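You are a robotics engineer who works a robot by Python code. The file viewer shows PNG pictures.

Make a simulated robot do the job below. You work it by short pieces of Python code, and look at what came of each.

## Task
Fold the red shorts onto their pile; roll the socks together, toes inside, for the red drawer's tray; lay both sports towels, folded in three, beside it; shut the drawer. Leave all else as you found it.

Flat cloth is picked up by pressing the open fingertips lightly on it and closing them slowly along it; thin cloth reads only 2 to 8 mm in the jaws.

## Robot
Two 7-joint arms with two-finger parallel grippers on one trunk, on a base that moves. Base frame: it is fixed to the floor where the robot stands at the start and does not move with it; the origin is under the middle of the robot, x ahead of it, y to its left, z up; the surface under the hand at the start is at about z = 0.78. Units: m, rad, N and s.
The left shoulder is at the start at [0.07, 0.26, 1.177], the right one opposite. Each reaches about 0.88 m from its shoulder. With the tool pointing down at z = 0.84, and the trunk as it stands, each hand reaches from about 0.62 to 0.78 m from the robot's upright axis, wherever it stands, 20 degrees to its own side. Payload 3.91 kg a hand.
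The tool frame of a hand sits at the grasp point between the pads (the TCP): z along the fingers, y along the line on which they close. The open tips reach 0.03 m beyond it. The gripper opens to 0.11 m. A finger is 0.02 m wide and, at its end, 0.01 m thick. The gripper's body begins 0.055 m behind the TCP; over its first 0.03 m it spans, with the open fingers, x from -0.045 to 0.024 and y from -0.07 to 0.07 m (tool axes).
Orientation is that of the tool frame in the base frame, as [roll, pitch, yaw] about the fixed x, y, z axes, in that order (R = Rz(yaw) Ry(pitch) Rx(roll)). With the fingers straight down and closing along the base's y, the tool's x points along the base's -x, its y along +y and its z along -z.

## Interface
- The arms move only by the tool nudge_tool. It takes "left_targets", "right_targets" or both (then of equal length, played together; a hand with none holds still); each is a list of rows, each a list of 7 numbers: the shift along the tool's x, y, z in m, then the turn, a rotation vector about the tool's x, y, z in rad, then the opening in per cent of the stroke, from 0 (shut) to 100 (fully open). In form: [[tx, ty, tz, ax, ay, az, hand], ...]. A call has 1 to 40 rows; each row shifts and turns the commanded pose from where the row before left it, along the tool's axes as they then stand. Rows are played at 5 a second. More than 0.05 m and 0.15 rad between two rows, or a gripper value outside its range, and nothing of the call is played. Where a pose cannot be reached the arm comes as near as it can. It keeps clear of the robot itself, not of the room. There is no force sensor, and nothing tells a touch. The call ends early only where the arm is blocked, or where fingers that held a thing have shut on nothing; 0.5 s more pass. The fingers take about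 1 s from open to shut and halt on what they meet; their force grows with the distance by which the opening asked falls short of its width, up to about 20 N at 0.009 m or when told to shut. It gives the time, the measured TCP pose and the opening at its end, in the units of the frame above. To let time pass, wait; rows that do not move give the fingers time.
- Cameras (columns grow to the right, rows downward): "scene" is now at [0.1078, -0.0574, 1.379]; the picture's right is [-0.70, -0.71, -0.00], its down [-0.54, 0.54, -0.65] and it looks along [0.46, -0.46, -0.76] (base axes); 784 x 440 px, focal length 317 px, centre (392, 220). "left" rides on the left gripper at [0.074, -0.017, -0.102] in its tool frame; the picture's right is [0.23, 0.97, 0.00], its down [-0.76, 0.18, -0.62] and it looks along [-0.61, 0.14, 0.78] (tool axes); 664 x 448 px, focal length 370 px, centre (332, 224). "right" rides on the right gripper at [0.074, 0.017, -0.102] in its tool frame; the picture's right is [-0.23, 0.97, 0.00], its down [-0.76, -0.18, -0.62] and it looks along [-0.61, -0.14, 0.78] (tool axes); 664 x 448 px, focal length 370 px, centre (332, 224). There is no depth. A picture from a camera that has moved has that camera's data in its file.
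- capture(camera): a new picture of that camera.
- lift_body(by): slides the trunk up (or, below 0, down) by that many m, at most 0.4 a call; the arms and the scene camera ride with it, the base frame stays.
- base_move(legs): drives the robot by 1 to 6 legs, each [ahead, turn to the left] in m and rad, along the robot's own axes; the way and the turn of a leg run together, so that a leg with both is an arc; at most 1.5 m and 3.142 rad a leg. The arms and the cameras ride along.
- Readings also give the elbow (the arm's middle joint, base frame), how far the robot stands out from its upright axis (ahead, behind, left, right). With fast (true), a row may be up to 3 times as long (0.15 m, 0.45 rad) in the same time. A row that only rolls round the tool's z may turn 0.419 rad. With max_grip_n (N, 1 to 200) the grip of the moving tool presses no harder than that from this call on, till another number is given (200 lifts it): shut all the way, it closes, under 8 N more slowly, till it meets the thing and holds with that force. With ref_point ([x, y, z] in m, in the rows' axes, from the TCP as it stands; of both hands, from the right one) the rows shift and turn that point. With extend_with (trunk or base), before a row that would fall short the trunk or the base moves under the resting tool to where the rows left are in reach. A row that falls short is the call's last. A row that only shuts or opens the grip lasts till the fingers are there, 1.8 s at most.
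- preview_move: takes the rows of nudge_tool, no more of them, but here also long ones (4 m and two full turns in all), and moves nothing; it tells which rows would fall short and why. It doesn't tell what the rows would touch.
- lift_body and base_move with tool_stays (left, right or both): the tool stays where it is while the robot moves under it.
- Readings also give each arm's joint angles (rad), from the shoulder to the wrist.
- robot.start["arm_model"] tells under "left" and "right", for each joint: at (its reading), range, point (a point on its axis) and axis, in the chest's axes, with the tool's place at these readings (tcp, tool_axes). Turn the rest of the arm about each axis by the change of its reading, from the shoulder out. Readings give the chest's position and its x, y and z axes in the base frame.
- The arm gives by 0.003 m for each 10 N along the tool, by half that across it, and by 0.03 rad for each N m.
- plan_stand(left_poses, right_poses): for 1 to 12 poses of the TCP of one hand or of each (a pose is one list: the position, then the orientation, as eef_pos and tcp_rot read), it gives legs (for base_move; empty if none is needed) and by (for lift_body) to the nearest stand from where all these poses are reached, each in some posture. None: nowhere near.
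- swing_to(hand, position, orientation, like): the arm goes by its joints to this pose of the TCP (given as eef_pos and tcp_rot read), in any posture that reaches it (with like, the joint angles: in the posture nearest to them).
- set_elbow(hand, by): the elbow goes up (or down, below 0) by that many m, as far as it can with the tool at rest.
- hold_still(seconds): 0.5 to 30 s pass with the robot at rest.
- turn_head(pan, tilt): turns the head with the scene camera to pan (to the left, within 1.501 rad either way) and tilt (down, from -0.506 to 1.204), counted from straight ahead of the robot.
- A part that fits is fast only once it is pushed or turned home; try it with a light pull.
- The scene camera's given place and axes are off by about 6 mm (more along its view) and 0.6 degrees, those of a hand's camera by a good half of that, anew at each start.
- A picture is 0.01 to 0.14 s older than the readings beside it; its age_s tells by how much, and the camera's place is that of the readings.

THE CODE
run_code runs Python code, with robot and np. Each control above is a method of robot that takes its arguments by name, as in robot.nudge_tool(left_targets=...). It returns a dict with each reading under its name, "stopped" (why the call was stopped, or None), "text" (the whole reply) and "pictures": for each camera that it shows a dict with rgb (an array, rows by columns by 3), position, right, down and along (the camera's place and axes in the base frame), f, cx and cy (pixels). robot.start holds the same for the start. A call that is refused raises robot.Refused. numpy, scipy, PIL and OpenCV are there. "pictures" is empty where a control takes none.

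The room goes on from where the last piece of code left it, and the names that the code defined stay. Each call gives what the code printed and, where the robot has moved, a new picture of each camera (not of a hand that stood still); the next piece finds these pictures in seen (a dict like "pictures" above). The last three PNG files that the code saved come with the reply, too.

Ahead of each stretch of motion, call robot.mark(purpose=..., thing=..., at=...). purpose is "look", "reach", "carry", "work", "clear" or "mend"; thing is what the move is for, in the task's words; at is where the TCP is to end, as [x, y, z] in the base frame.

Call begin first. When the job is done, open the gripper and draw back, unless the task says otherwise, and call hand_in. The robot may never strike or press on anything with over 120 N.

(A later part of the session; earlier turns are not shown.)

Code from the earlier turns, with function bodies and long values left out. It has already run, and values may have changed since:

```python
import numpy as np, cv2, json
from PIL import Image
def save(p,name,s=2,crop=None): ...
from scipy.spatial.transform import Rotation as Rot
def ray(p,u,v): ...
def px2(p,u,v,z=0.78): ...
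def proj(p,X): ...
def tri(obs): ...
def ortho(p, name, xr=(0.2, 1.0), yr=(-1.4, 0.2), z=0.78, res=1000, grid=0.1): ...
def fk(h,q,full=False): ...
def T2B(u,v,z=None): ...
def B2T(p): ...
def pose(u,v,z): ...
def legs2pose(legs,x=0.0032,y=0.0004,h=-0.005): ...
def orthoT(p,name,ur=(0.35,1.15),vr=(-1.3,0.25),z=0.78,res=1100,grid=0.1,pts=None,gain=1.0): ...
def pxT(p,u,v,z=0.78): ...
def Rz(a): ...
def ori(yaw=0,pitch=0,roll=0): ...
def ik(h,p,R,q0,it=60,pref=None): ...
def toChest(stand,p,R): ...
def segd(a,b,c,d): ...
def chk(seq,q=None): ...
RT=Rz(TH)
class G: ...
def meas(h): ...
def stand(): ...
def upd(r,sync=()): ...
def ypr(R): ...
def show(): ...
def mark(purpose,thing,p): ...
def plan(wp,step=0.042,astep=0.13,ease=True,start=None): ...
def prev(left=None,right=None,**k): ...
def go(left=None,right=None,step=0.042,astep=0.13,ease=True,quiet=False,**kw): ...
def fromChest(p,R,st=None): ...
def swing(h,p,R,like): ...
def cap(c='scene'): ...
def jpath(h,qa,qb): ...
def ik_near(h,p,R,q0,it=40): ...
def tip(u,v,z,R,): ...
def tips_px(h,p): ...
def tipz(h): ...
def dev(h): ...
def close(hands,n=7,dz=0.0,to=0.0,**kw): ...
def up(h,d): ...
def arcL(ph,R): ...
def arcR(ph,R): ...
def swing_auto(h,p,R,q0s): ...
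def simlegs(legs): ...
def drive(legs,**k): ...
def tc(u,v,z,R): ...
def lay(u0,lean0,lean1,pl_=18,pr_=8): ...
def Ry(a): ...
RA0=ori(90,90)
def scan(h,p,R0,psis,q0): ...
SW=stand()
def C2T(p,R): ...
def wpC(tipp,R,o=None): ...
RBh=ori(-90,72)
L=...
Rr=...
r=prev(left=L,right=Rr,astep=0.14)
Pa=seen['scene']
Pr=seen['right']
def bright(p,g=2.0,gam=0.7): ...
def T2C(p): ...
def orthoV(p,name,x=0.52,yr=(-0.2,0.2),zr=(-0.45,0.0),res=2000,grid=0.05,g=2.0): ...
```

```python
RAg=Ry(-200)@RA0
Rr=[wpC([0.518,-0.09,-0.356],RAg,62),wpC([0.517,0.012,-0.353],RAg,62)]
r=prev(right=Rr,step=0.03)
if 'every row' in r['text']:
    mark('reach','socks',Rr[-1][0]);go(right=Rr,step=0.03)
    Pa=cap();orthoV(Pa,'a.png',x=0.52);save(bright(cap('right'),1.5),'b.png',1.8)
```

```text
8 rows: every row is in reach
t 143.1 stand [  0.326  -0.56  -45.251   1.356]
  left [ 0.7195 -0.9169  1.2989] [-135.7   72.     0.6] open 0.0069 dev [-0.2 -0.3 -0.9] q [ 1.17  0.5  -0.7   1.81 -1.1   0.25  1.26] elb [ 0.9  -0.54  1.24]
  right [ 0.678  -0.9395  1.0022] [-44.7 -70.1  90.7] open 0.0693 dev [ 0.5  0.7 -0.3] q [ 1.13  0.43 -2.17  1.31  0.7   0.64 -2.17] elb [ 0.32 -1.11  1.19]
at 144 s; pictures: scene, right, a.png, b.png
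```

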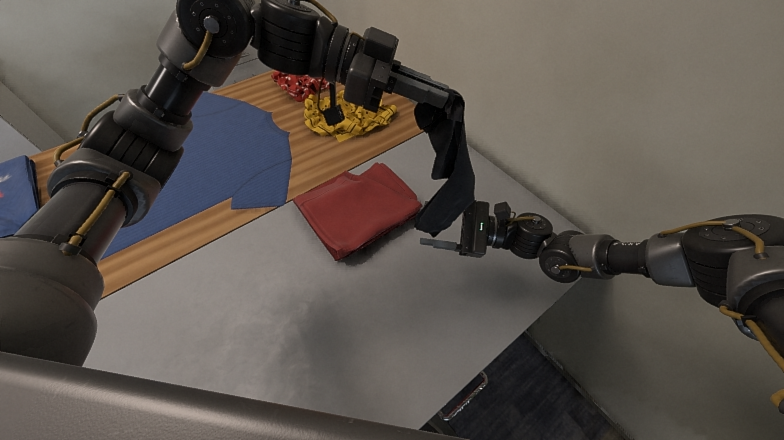

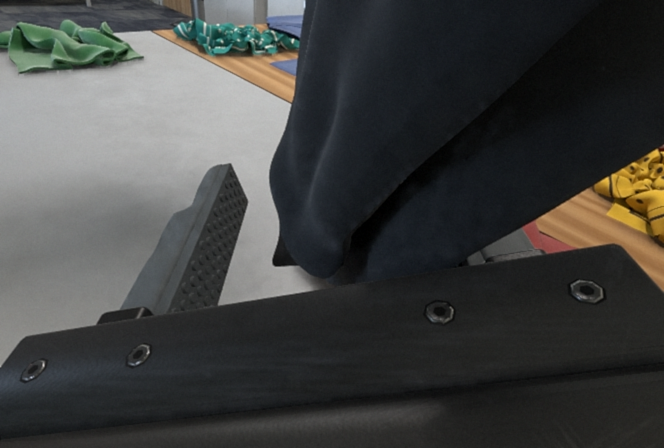

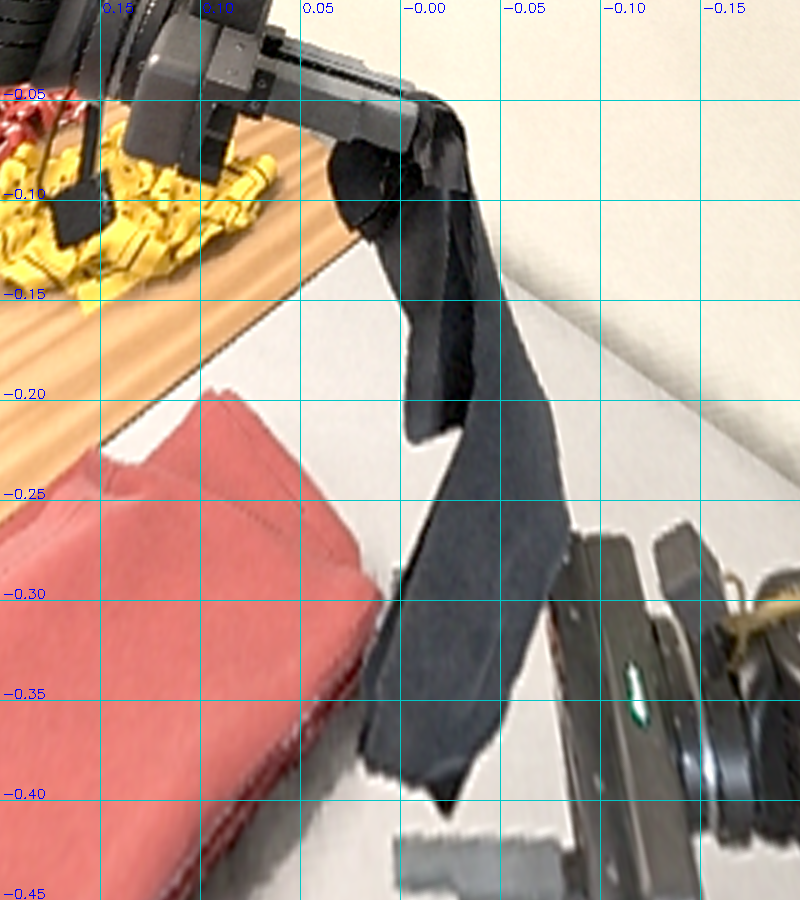

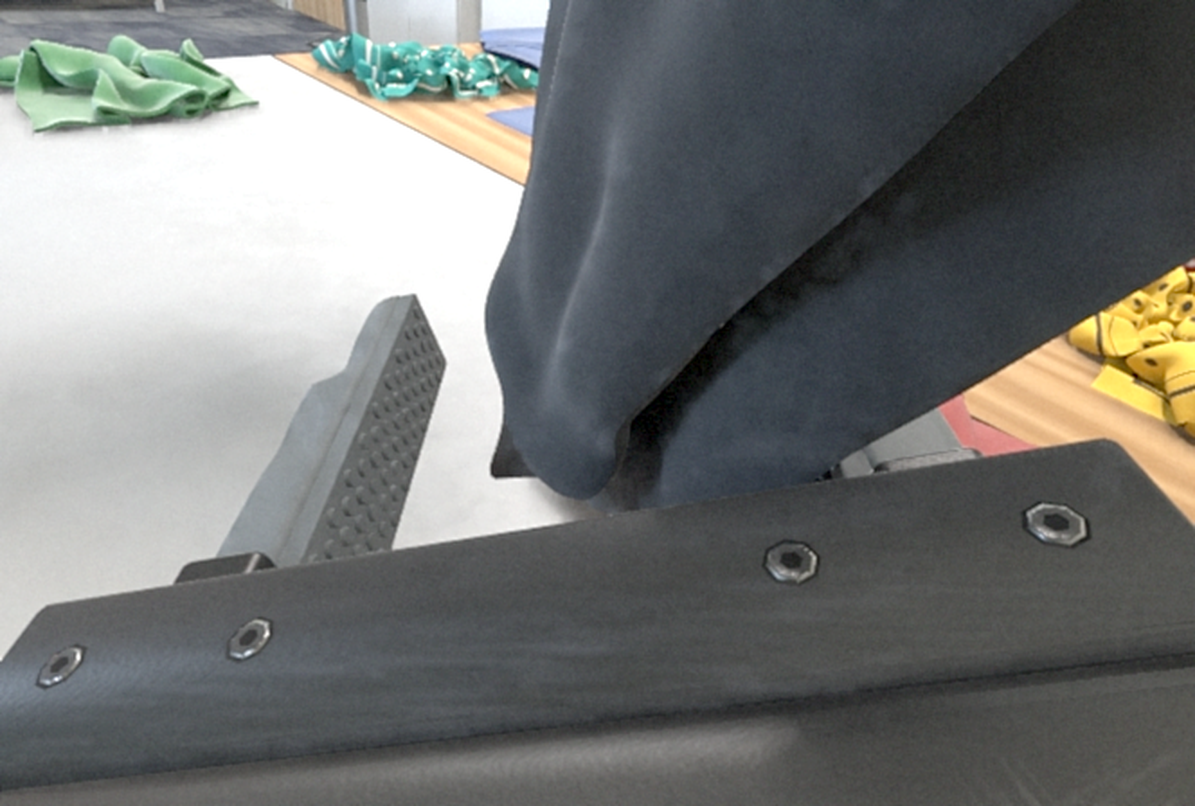

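```python
mark('work','socks',G.cmd['right'][0])
go(right=[wpC([0.517,0.018,-0.353],RAg,30)],quiet=True)
close(['right'],n=2,max_grip_n=20)
go(left=[wpC([0.522,0.0,-0.05],ori(-90,78))],step=0.015)
Pa=cap();orthoV(Pa,'a.png',x=0.52);save(bright(cap('right'),1.5),'b.png',1.5)
```

```text
closed [('right', 0.0042, array([ 0.5,  0.3, -0.6]))]
t 151.3 stand [  0.326  -0.56  -45.251   1.356]
  left [ 0.715  -0.9101  1.3106] [-136.5   77.8    1.3] open 0.0069 dev [ 0.4  0.2 -1.1] q [ 1.1   0.51 -0.65  1.86 -1.03  0.26  1.27] elb [ 0.9  -0.53  1.23]
  right [ 0.6822 -0.936   1.0019] [-44.9 -70.1  90.5] open 0.0042 dev [ 0.5 -0.  -0.6] q [ 1.13  0.42 -2.17  1.31  0.7   0.63 -2.17] elb [ 0.32 -1.11  1.19]
at 152 s; pictures: scene, right, left, a.png, b.png
```

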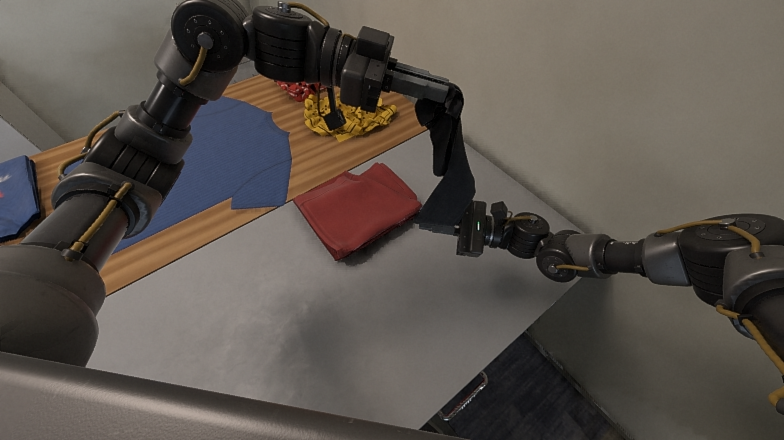

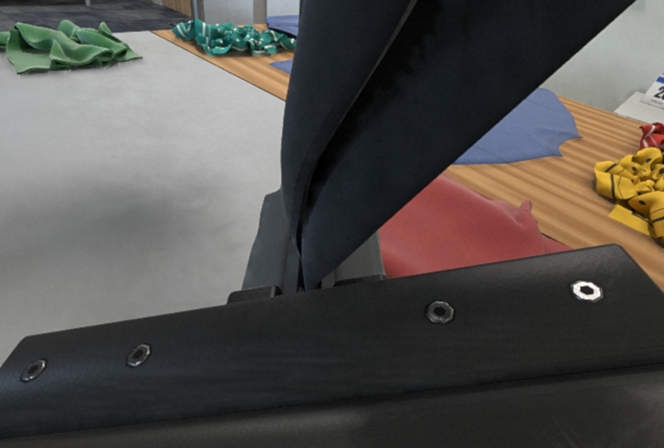

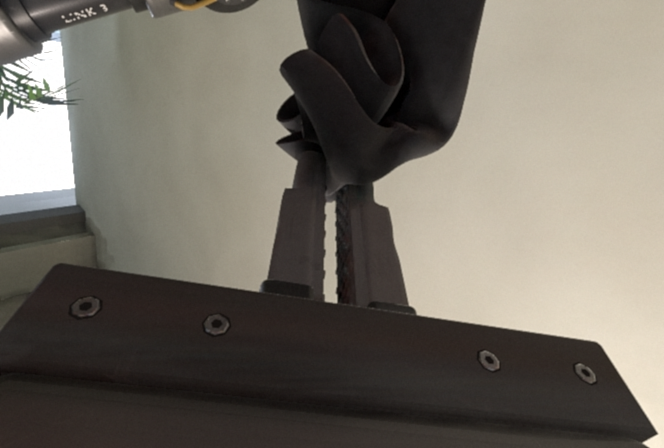

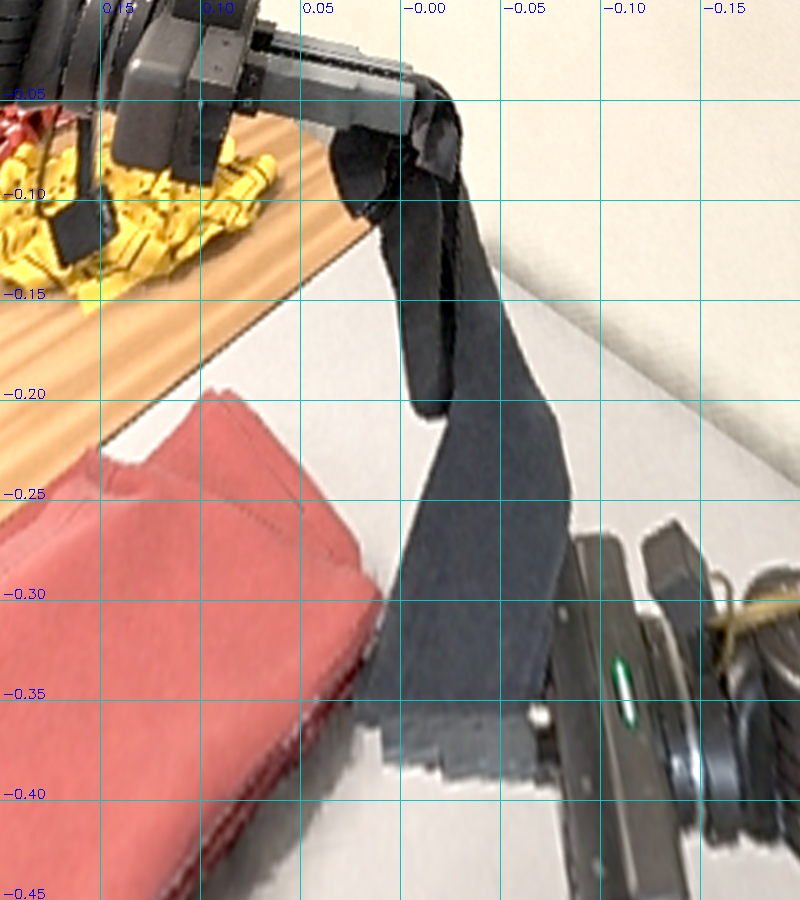

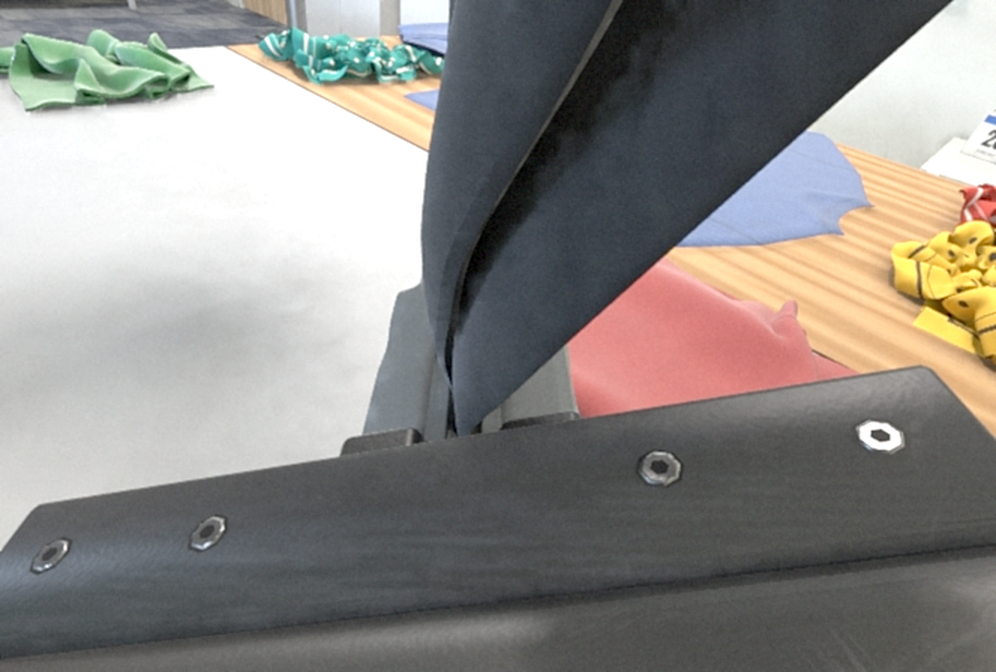

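```python
for xx,yy in ((0.66,0.04),(0.70,0.06)):
    Rb=ori(-15,78);Ra=Rz(np.radians(-92))@Ry(-190)@RA0
    qb,e=ik_near('left',np.array([xx,yy,-0.06])-Rb[:,2]*0.03,Rb,G.st['left_joint angles']);print('B',qb.round(2),e)
    for back in (0.10,-0.04):
        qa_,e=ik_near('right',np.array([xx-back,yy,-0.355])-Ra[:,2]*0.03,Ra,G.st['right_joint angles']);print('A',qa_.round(2),e)
```

```text
B [ 1.1   0.28 -0.79  2.01 -0.98 -1.35  1.76] 1.8208557927465628e-16
A [ 0.49 -0.13 -1.59  1.28  1.42 -0.5  -2.95] 0.055925243868957024
A [ 0.77 -0.19 -1.69  0.77  1.15 -0.71 -2.52] 4.1406820819976214e-16
B [ 1.1   0.36 -0.86  1.91 -0.58 -1.22  1.43] 1.3585018044204235e-16
A [ 0.57 -0.2  -1.6   1.07  1.42 -0.56 -2.95] 0.009855128171643383
A [ 0.81 -0.35 -1.67  0.38  0.92 -0.61 -2.24] 0.0002441762163391306
at 152 s; pictures: none, as the robot has not moved
```

```python
def RA(head,psi): return Rz(np.radians(head-90))@Ry(psi)@RA0
L=[wpC([0.524,0.0,-0.058],ori(-90,76)),wpC([0.55,0.01,-0.06],ori(-80,75)),wpC([0.62,0.035,-0.06],ori(-45,74)),wpC([0.67,0.05,-0.06],ori(-10,72))]
Rr=[wpC([0.517,0.012,-0.36],RA(90,-200),50),wpC([0.51,-0.075,-0.375],RA(85,-197),60),wpC([0.54,-0.06,-0.375],RA(52,-192),60),wpC([0.585,0.025,-0.365],RA(18,-185),60)]
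r=prev(left=L,right=Rr,step=0.03)
if 'every row' in r['text']:
    mark('mend','socks',Rr[-1][0]);go(left=L,right=Rr,step=0.03)
    Pa=cap();Pr=cap('right');save(bright(Pa),'a.png',5,crop=(330,40,530,250));save(bright(Pr,1.5),'b.png',1.5)
```

```text
16 rows: every row is in reach
t 156.3 stand [  0.326  -0.56  -45.251   1.355]
  left [ 0.8172 -0.9767  1.305 ] [-55.5  72.3   0.3] open 0.0063 dev [-0.   0.8  0.2] q [ 1.7   0.29 -1.44  1.92 -1.45 -1.08  2.9 ] elb [ 0.88 -0.63  1.41]
  right [ 0.7295 -0.9438  0.9899] [-117.5  -84.8   89.9] open 0.0657 dev [ 0.2  0.7 -0.6] q [ 0.69  0.16 -1.81  1.47  1.25 -0.55 -2.69] elb [ 0.33 -0.98  1.06]
at 156 s; pictures: scene, right, left, a.png, b.png
```

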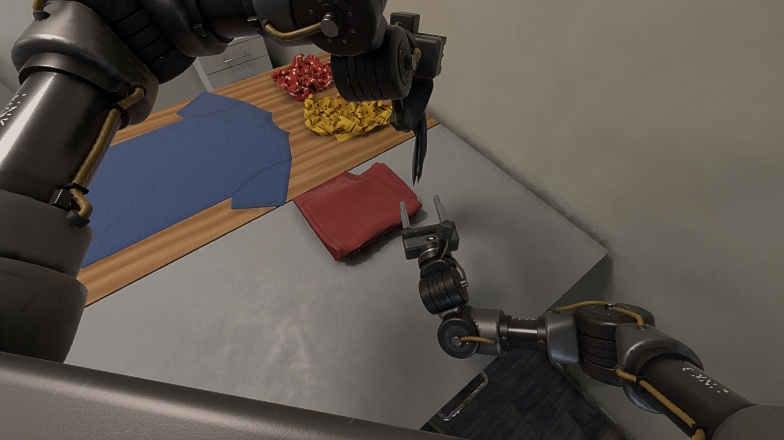

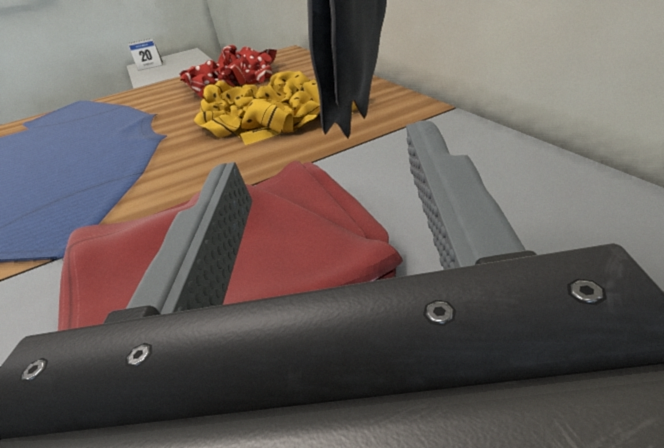

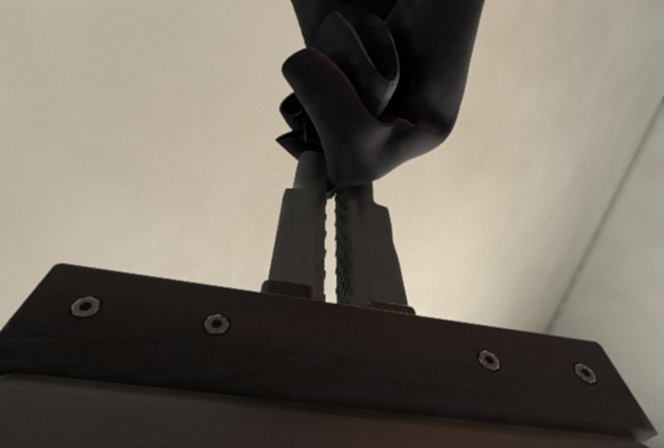

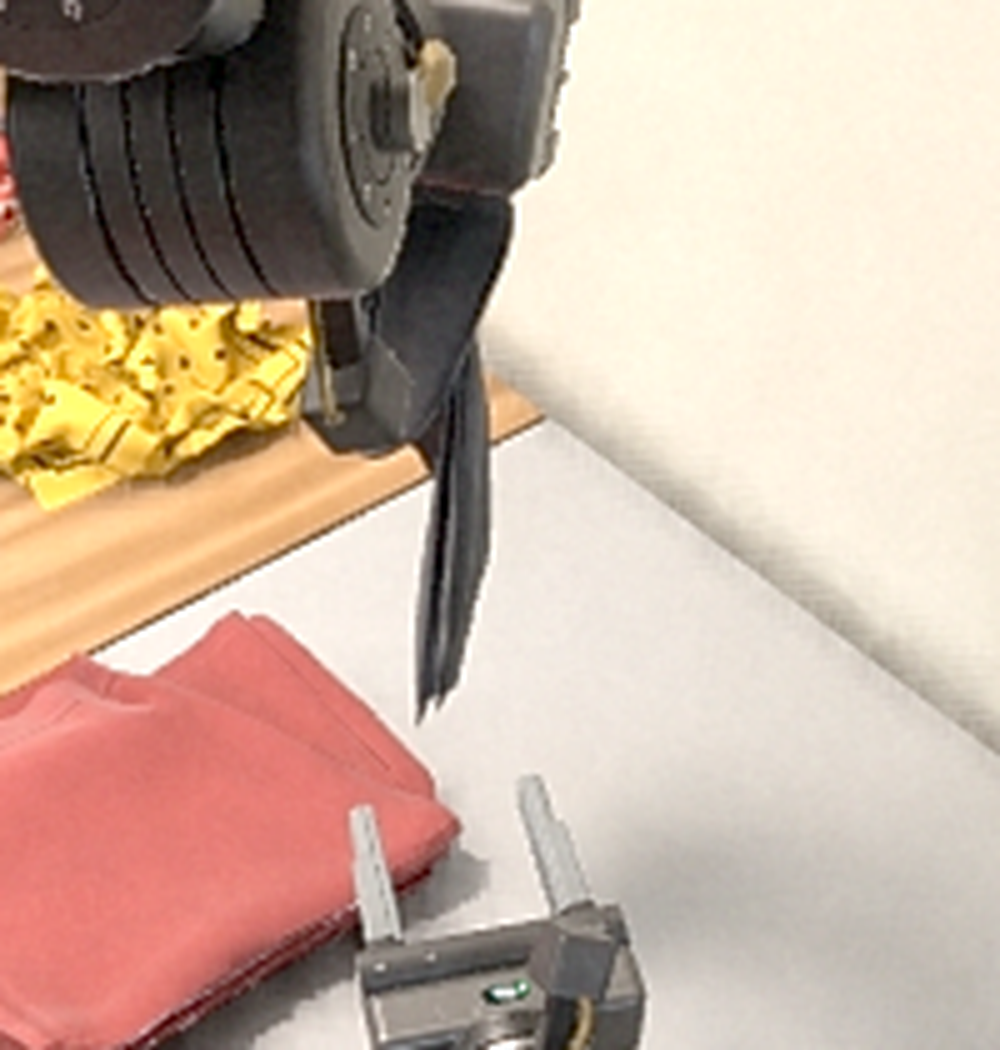

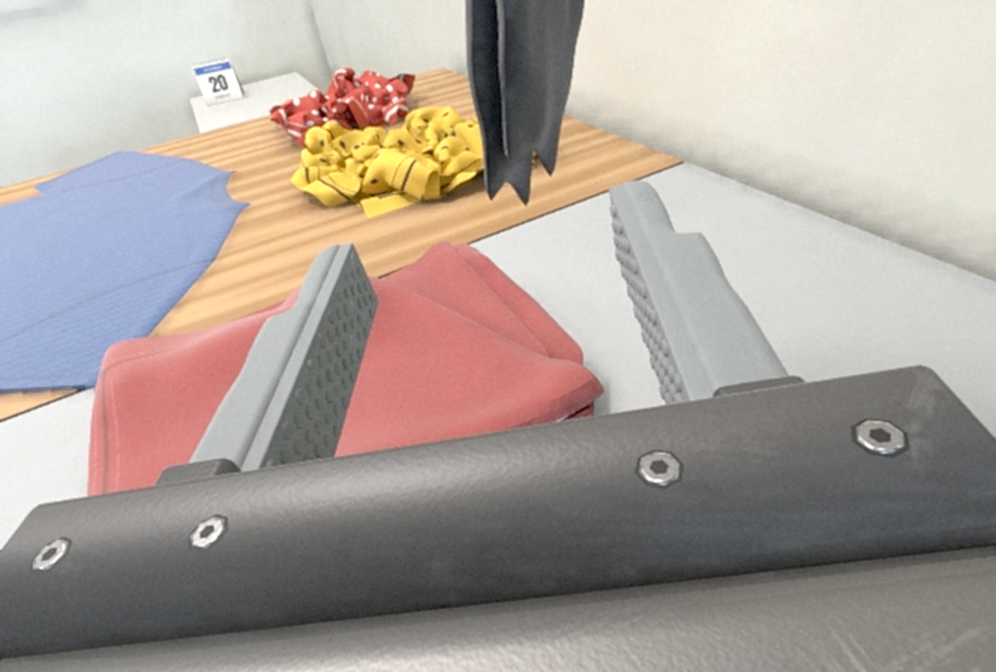

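```python
for a,b in [((414,184),(327,133)),((417.6,181.5),(350,136)),((418.6,179),(367,117))]:
    X,e=tri([(Pa,*a),(Pr,*b)]);print(T2C(B2T(X)).round(3),e)
# the same toes as seen before, turned with the left hand
for q in ([0.504,-0.027,-0.385],[0.51,0.015,-0.372]):
    print((Rz(np.radians(80))@(np.array(q)-[0.53,0,-0.065])+[0.67,0.05,-0.06]).round(3))
```

```text
[ 0.629  0.038 -0.367] [array([-2.3,  1.8]), array([10.5, -8.6])]
[ 0.648  0.031 -0.378] [array([-2.6,  1.7]), array([11.2, -8. ])]
[ 0.657  0.027 -0.374] [array([-1.2,  0.6]), array([ 5.3, -3. ])]
[ 0.692  0.02  -0.38 ]
[ 0.652  0.033 -0.367]
at 156 s; pictures: none, as the robot has not moved
```

```python
Pr=cap('right')
def rayC(p,u,v,z): return T2C(B2T(px2(p,u,v,SW[3]+z)))
print(rayC(Pr,339,134,-0.368).round(3),rayC(Pr,362,116,-0.382).round(3))
def RAd(head,psi,dn): return Rz(np.radians(head-90))@Rot.from_euler('x',-np.radians(dn)).as_matrix()@Ry(psi)@RA0
Rg=RAd(8,-185,8);print(Rg[:,2])
Rr=[wpC([0.64,0.027,-0.345],RAd(12,-185,5),68),wpC([0.712,0.036,-0.352],Rg,68)]
r=prev(right=Rr,step=0.03)
if 'every row' in r['text']:
    mark('reach','socks',Rr[-1][0]);go(right=Rr,step=0.03)
    save(bright(cap()),'a.png',5,crop=(330,40,530,250));save(bright(cap('right'),1.5),'b.png',1.5)
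```

```text
[ 0.621  0.035 -0.368] [ 0.674  0.038 -0.382]
[ 0.98063085  0.13781868 -0.1391731 ]
6 rows: every row is in reach
t 159.5 stand [  0.326  -0.56  -45.251   1.355]
  left [ 0.8173 -0.977   1.3043] [-55.6  72.1   0.2] open 0.0063 dev [ 0.   0.5 -0.5] q [ 1.7   0.29 -1.44  1.92 -1.45 -1.08  2.89] elb [ 0.88 -0.63  1.4 ]
  right [ 0.8304 -1.0224  1.0076] [174.5 -80.5  31.3] open 0.075 dev [ 0.9  0.3 -0.1] q [ 0.81  0.01 -1.56  1.12  0.86 -0.72 -2.45] elb [ 0.4  -0.97  1.09]
at 160 s; pictures: scene, right, a.png, b.png
```

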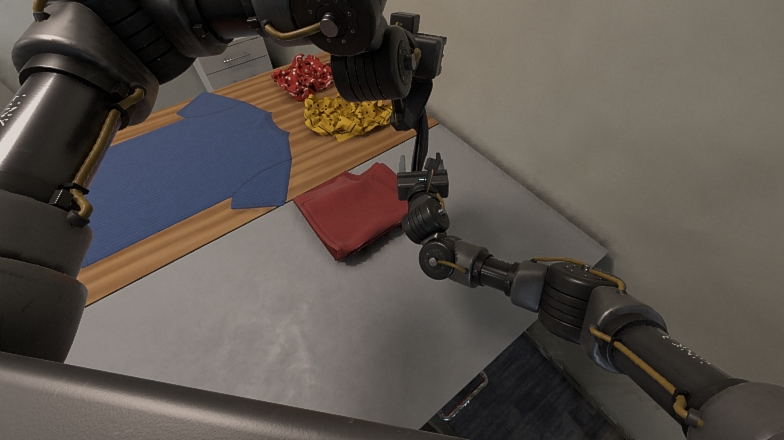

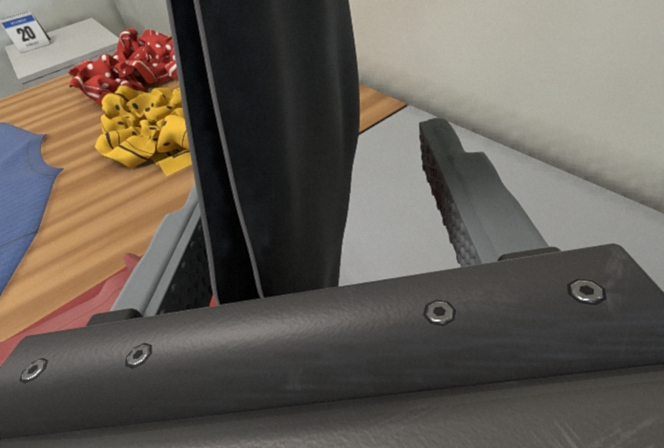

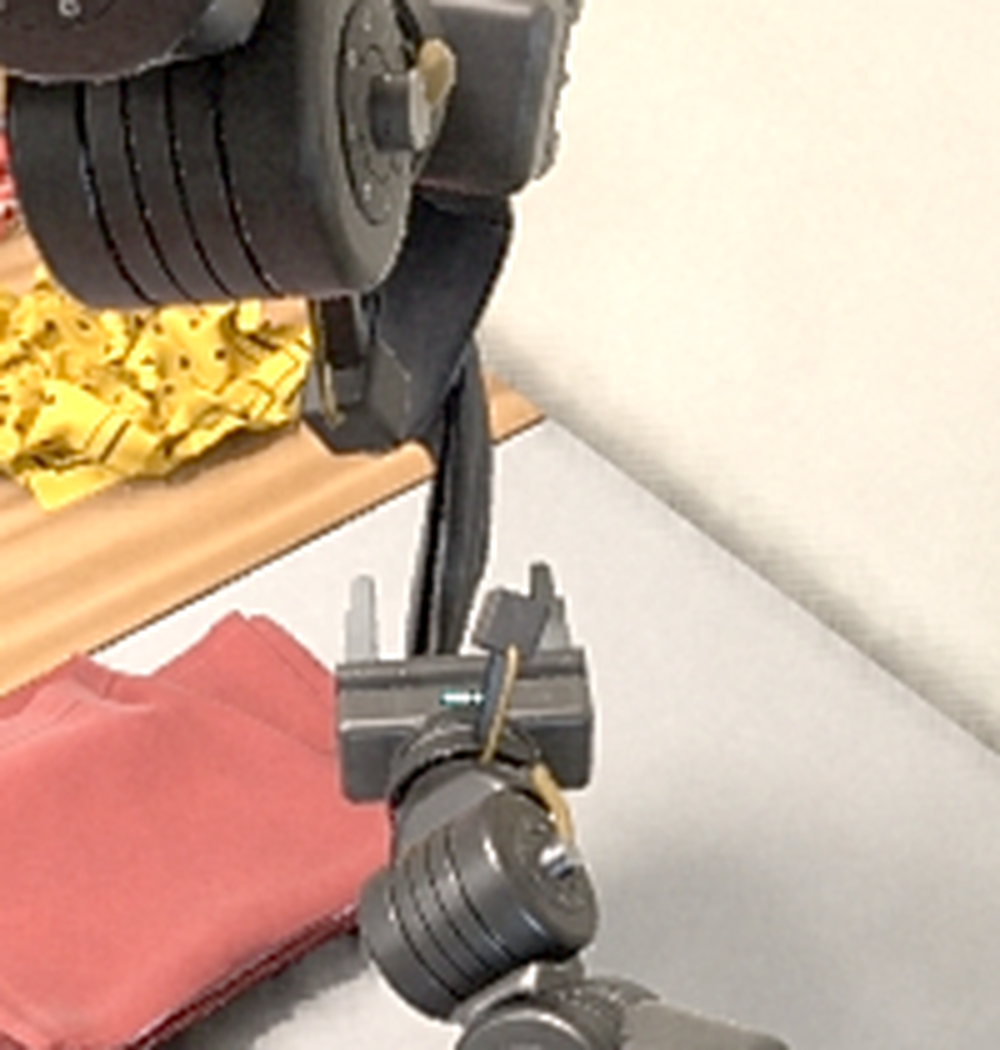

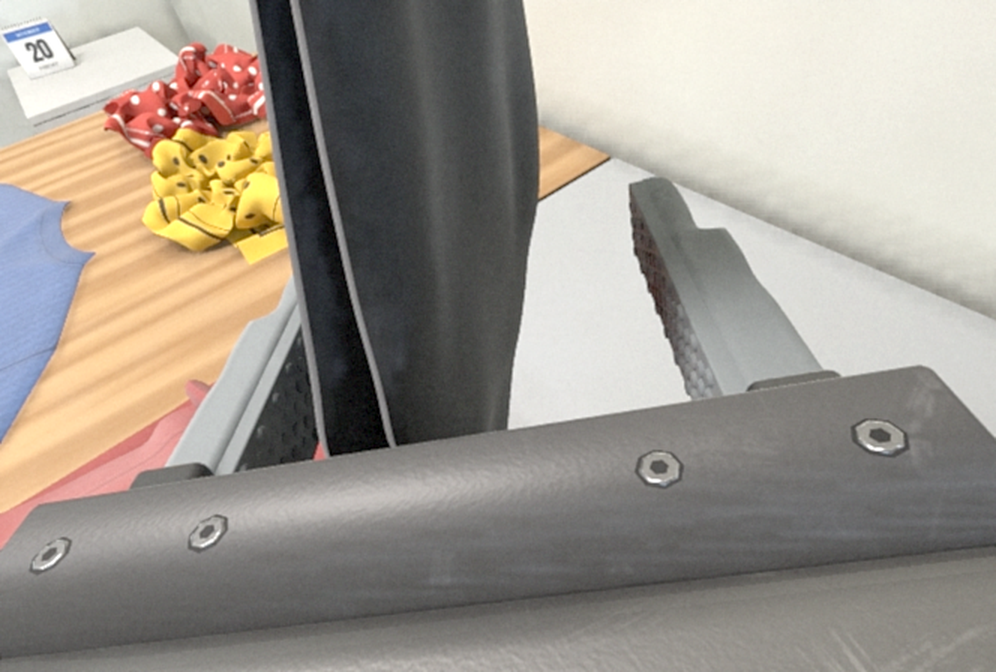

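```python
mark('work','socks',C2T([0.53,0.0,-0.345],RA0)[0])
go(right=[wpC([0.706,0.041,-0.351],Rg,35)],quiet=True)
close(['right'],n=2)
if G.st['right_opening']>0.002:
    L=[wpC([0.62,0.03,-0.066],ori(-45,75)),wpC([0.53,-0.008,-0.062],ori(-90,80))]
    Rr=[wpC([0.645,0.05,-0.349],RAd(45,-195,5)),wpC([0.53,0.035,-0.347],RAd(90,-205,2))]
    r=prev(left=L,right=Rr,step=0.03)
    if 'every row' in r['text']:
        go(left=L,right=Rr,step=0.03)
        Pa=cap();orthoV(Pa,'a.png',x=0.53);save(bright(cap('right'),1.5),'b.png',1.5)
```

```text
closed [('right', 0.0042, array([ 0.7,  0.5, -0.2]))]
13 rows: every row is in reach
t 169.3 stand [  0.326  -0.56  -45.251   1.356]
  left [ 0.715  -0.9214  1.2986] [-135.6   79.8    0.2] open 0.006 dev [ 0.3  0.2 -0.1] q [ 1.41  0.69 -1.33  1.86 -0.39  0.38  1.41] elb [ 0.93 -0.49  1.31]
  right [ 0.7028 -0.9329  1.0093] [-49.3 -65.1  85.6] open 0.0042 dev [-0.2  0.3 -0.2] q [ 1.09  0.43 -1.96  1.33  0.41  0.65 -2.39] elb [ 0.31 -1.11  1.18]
at 170 s; pictures: scene, right, left, a.png, b.png
```

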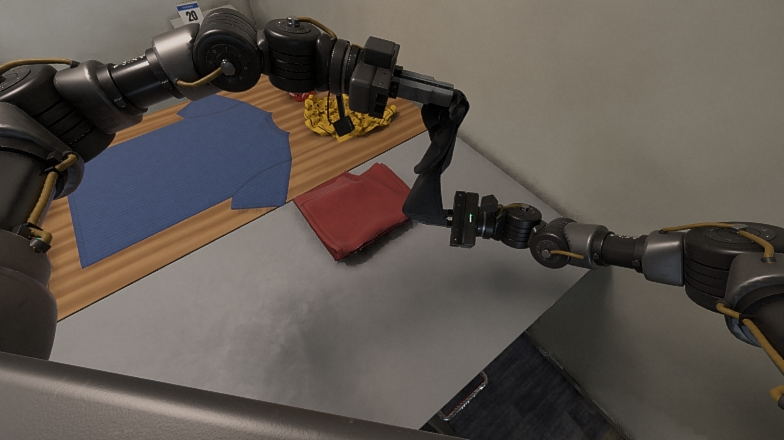

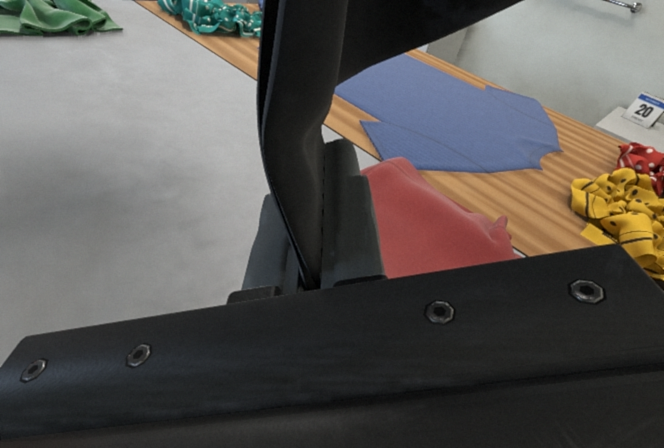

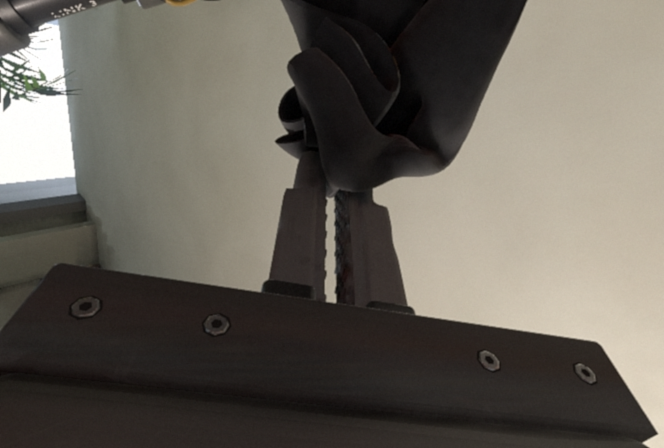

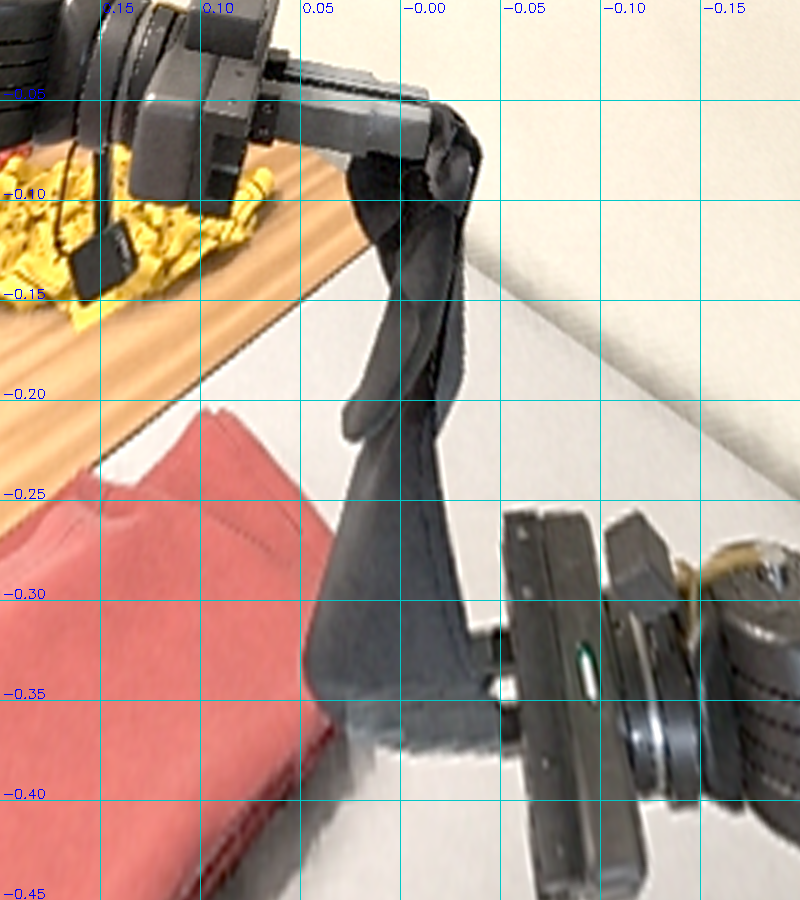

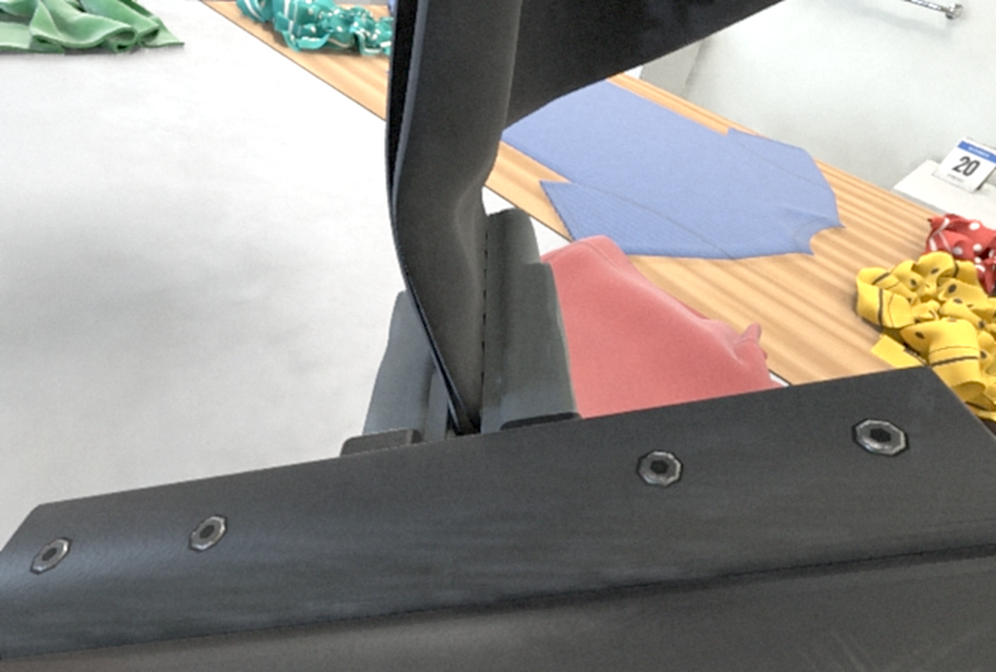

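```python
psis=[-205+370*k/6 for k in range(1,7)]
cons=[0.012,0.032,0.052,0.072,0.092,0.111]
Rr=[wpC([0.53,0.035,-0.347+c],RAd(90,p,0)) for p,c in zip(psis,cons)]
L=[wpC([0.53+0.012*min(1,k/2),-0.008-0.017*min(1,k/2),-0.062],ori(-90,80+min(k,4)*1.5)) for k in range(1,7)]
r=prev(left=L[:3],right=Rr[:3],astep=0.145)
if 'every row' in r['text']:
    mark('work','socks',Rr[-1][0]);go(left=L[:3],right=Rr[:3],astep=0.145)
    Pa=cap();orthoV(Pa,'a.png',x=0.53);save(bright(cap('right'),1.5),'b.png',1.5)
    prev(left=L[3:],right=Rr[3:],astep=0.145)
```

```text
24 rows: every row is in reach
t 175.4 stand [  0.326  -0.56  -45.251   1.355]
  left [ 0.712  -0.9421  1.2964] [-135.5   84.7   -0. ] open 0.006 dev [ 0.7 -0.3  0. ] q [ 1.35  0.64 -1.31  1.8  -0.33  0.4   1.38] elb [ 0.93 -0.51  1.29]
  right [ 0.7042 -0.933   1.0606] [134.9  69.8 -90.2] open 0.0042 dev [1.2 0.2 0.1] q [ 0.84  0.48 -1.2   1.46 -0.4   0.59  0.43] elb [ 0.27 -1.09  1.13]
24 rows: right hand would fall short: row 22, 23, 24 (row 22: joint 5, 7 at its end (1 is at the shoulder); short by 0.002 m and 0.07 rad; another posture of the arm reaches the last pose; with extend_with the robot looks for a place from which the rows are in reach)
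at 176 s; pictures: scene, right, left, a.png, b.png
```

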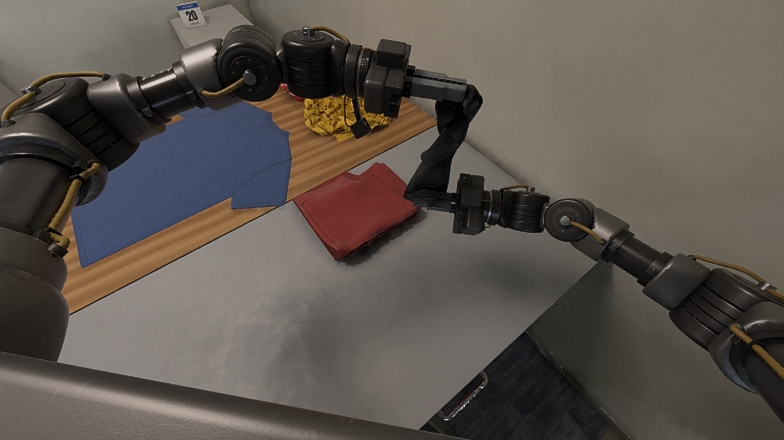

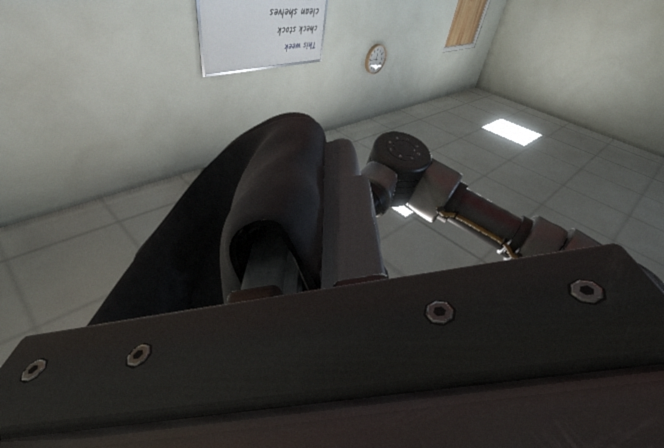

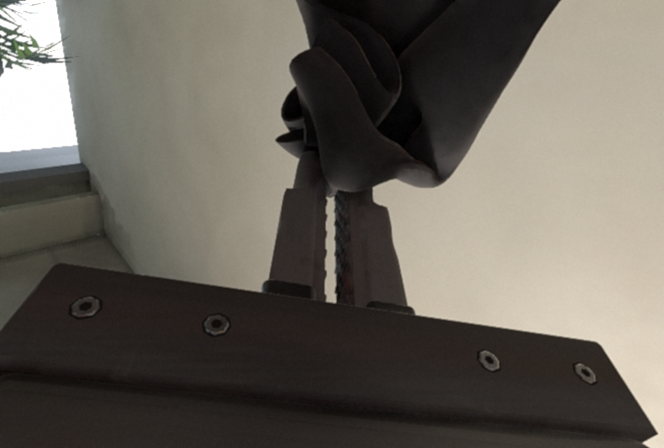

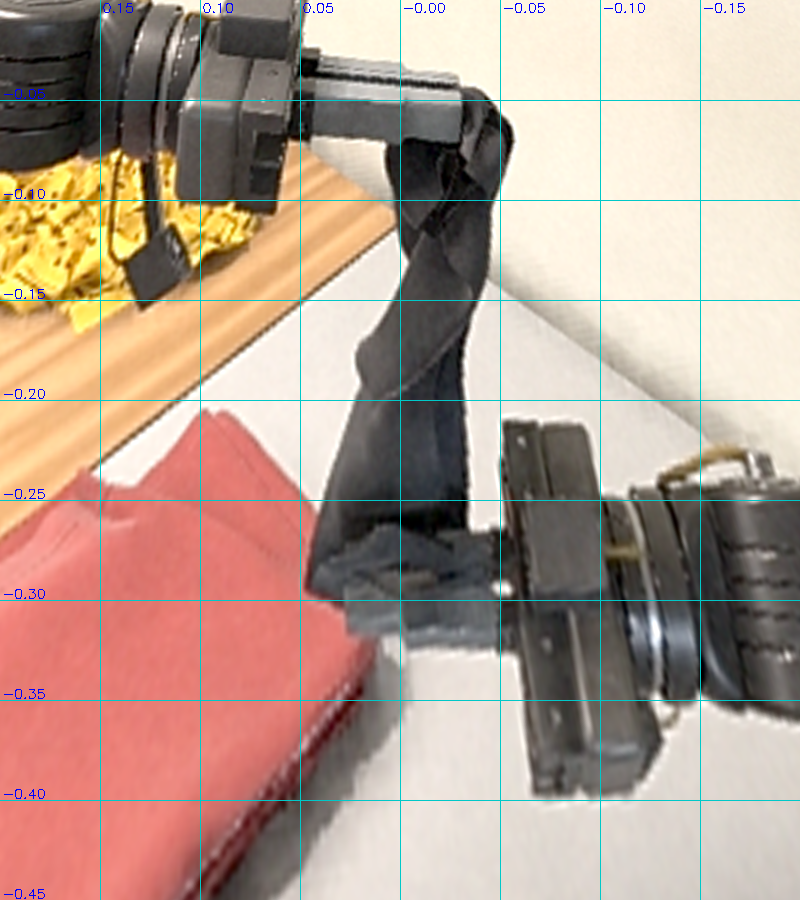

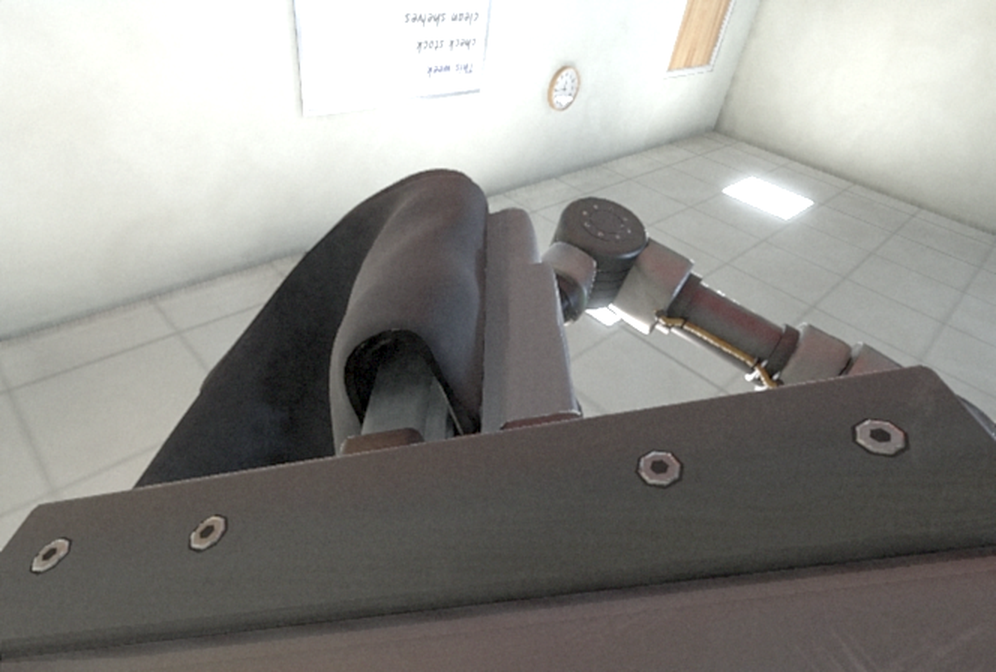

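```python
psis=[35,90,145];cons=[0.068,0.085,0.101]
Rr=[wpC([0.53,0.035,-0.347+c],RAd(90,p,0)) for p,c in zip(psis,cons)]
L=[wpC([0.544,-0.028,-0.062],ori(-90,86)) for k in range(3)]
r=prev(left=L,right=Rr,astep=0.145)
if 'every row' in r['text']:
    mark('work','socks',Rr[-1][0]);go(left=L,right=Rr,astep=0.145)
    Pa=cap();orthoV(Pa,'a.png',x=0.53,zr=(-0.35,0));save(bright(cap('right'),1.5),'b.png',1.5)
```

```text
21 rows: every row is in reach
t 182.7 stand [  0.326  -0.56  -45.251   1.356]
  left [ 0.7104 -0.9454  1.2951] [-137.2   85.9    1.7] open 0.006 dev [-0.2 -0.1 -0.5] q [ 1.33  0.63 -1.3   1.79 -0.31  0.4   1.36] elb [ 0.92 -0.51  1.29]
  right [ 0.7035 -0.9326  1.1099] [-45.2 -55.1  90. ] open 0.0042 dev [0.5 0.6 0.4] q [ 0.61  0.2  -0.35  1.45 -1.25  0.24  3.02] elb [ 0.31 -1.    1.07]
at 183 s; pictures: scene, right, left, a.png, b.png
```

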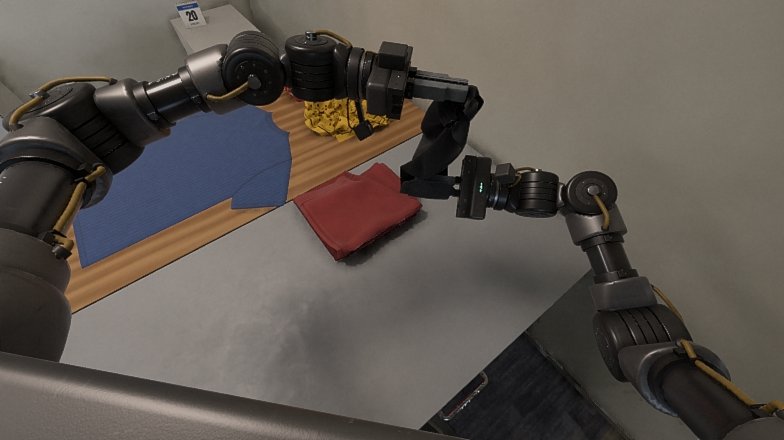

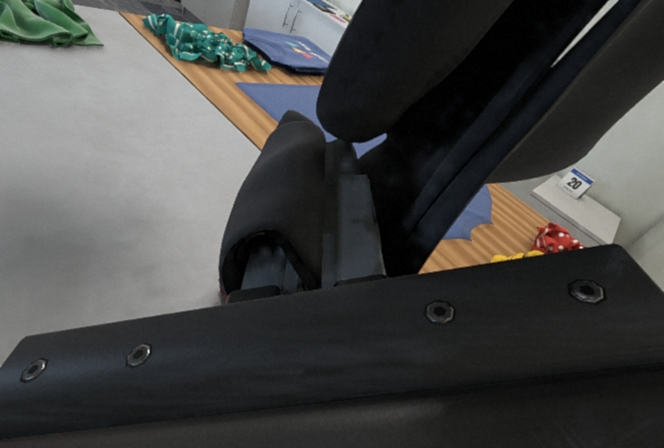

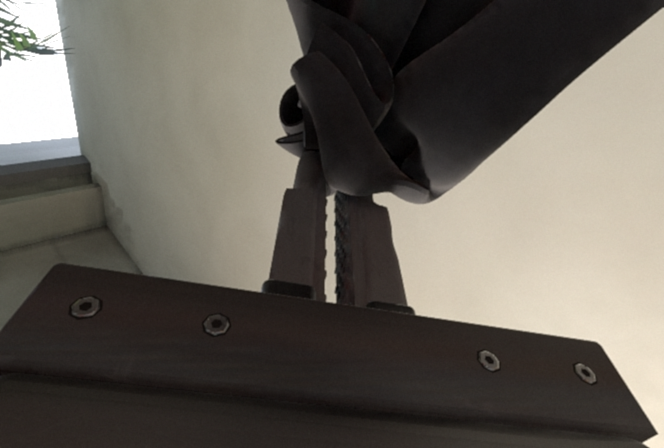

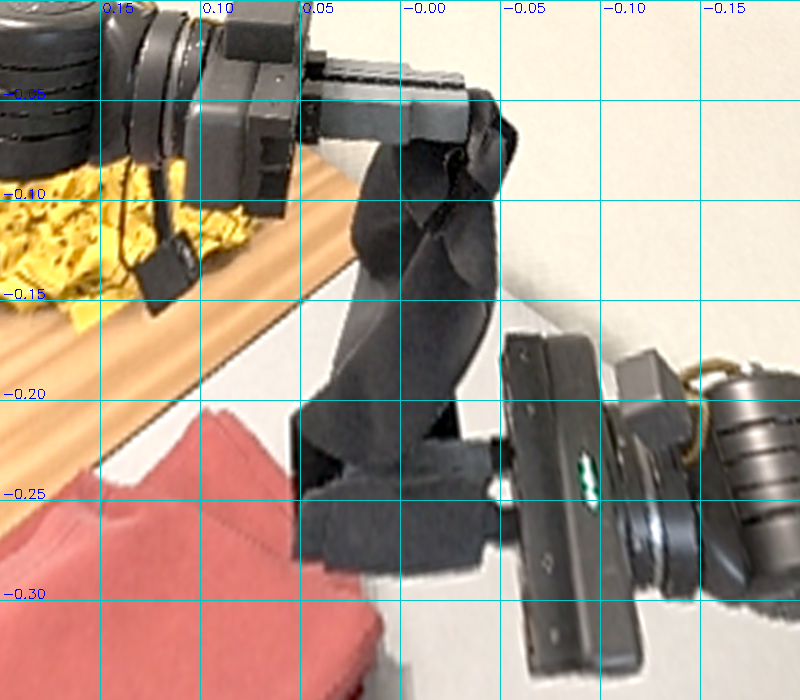

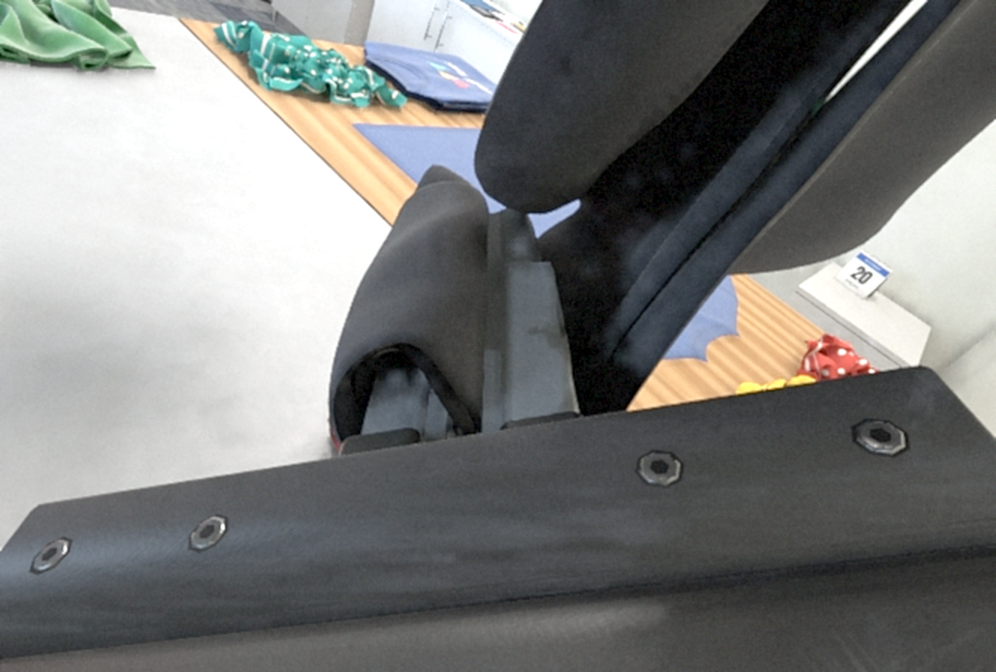

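```python
AX=np.array([0.53,0.0,-0.246])
def orb(beta,R,y,psi,pitch=88):
    b=np.radians(beta);return wpC([AX[0]-R*np.sin(b),y,AX[2]+R*np.cos(b)],Ry(psi)@ori(-90,pitch))
bs=[30,60,90,120,150,180,210,240,270,300,330,360]
Rs=np.interp(bs,[0,90,180,270,360],[0.184,0.16,0.124,0.086,0.056])
ys=np.interp(bs,[0,120,240,360],[-0.028,-0.025,-0.012,-0.008])
for end in (300,270,245):
    ps=-np.interp(bs,[0,180,360],[0,165,end])
    L=[orb(*a) for a in zip(bs,Rs,ys,ps)]
    pl_=plan({'left':L},0.035,0.145)['left'][1]
    # long rows for the preview
    p0,R0=G.cmd['left'];rows=[]
    for p,R,o in pl_[1::2]:
        rows.append([*map(float,R0.T@(p-p0)),*map(float,Rot.from_matrix(R0.T@R).as_rotvec()),0.0]);p0,R0=p,R
    print(end,len(rows),robot.preview_move(left_targets=rows)['text'][:300])
```

```text
300 19 left hand would fall short: row 18, 19 (row 18: joint 3, 7 at its end (1 is at the shoulder); short by 0.022 m and 0.244 rad; another posture of the arm reaches the last pose; with extend_with the robot looks for a place from which the rows are in reach)
270 17 left hand would fall short: row 17 (row 17: joint 3, 7 at its end (1 is at the shoulder); short by 0.008 m and 0.07 rad; another posture of the arm reaches the last pose; with extend_with the robot looks for a place from which the rows are in reach)
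245 15 every row is in reach
at 185 s; pictures: scene
```

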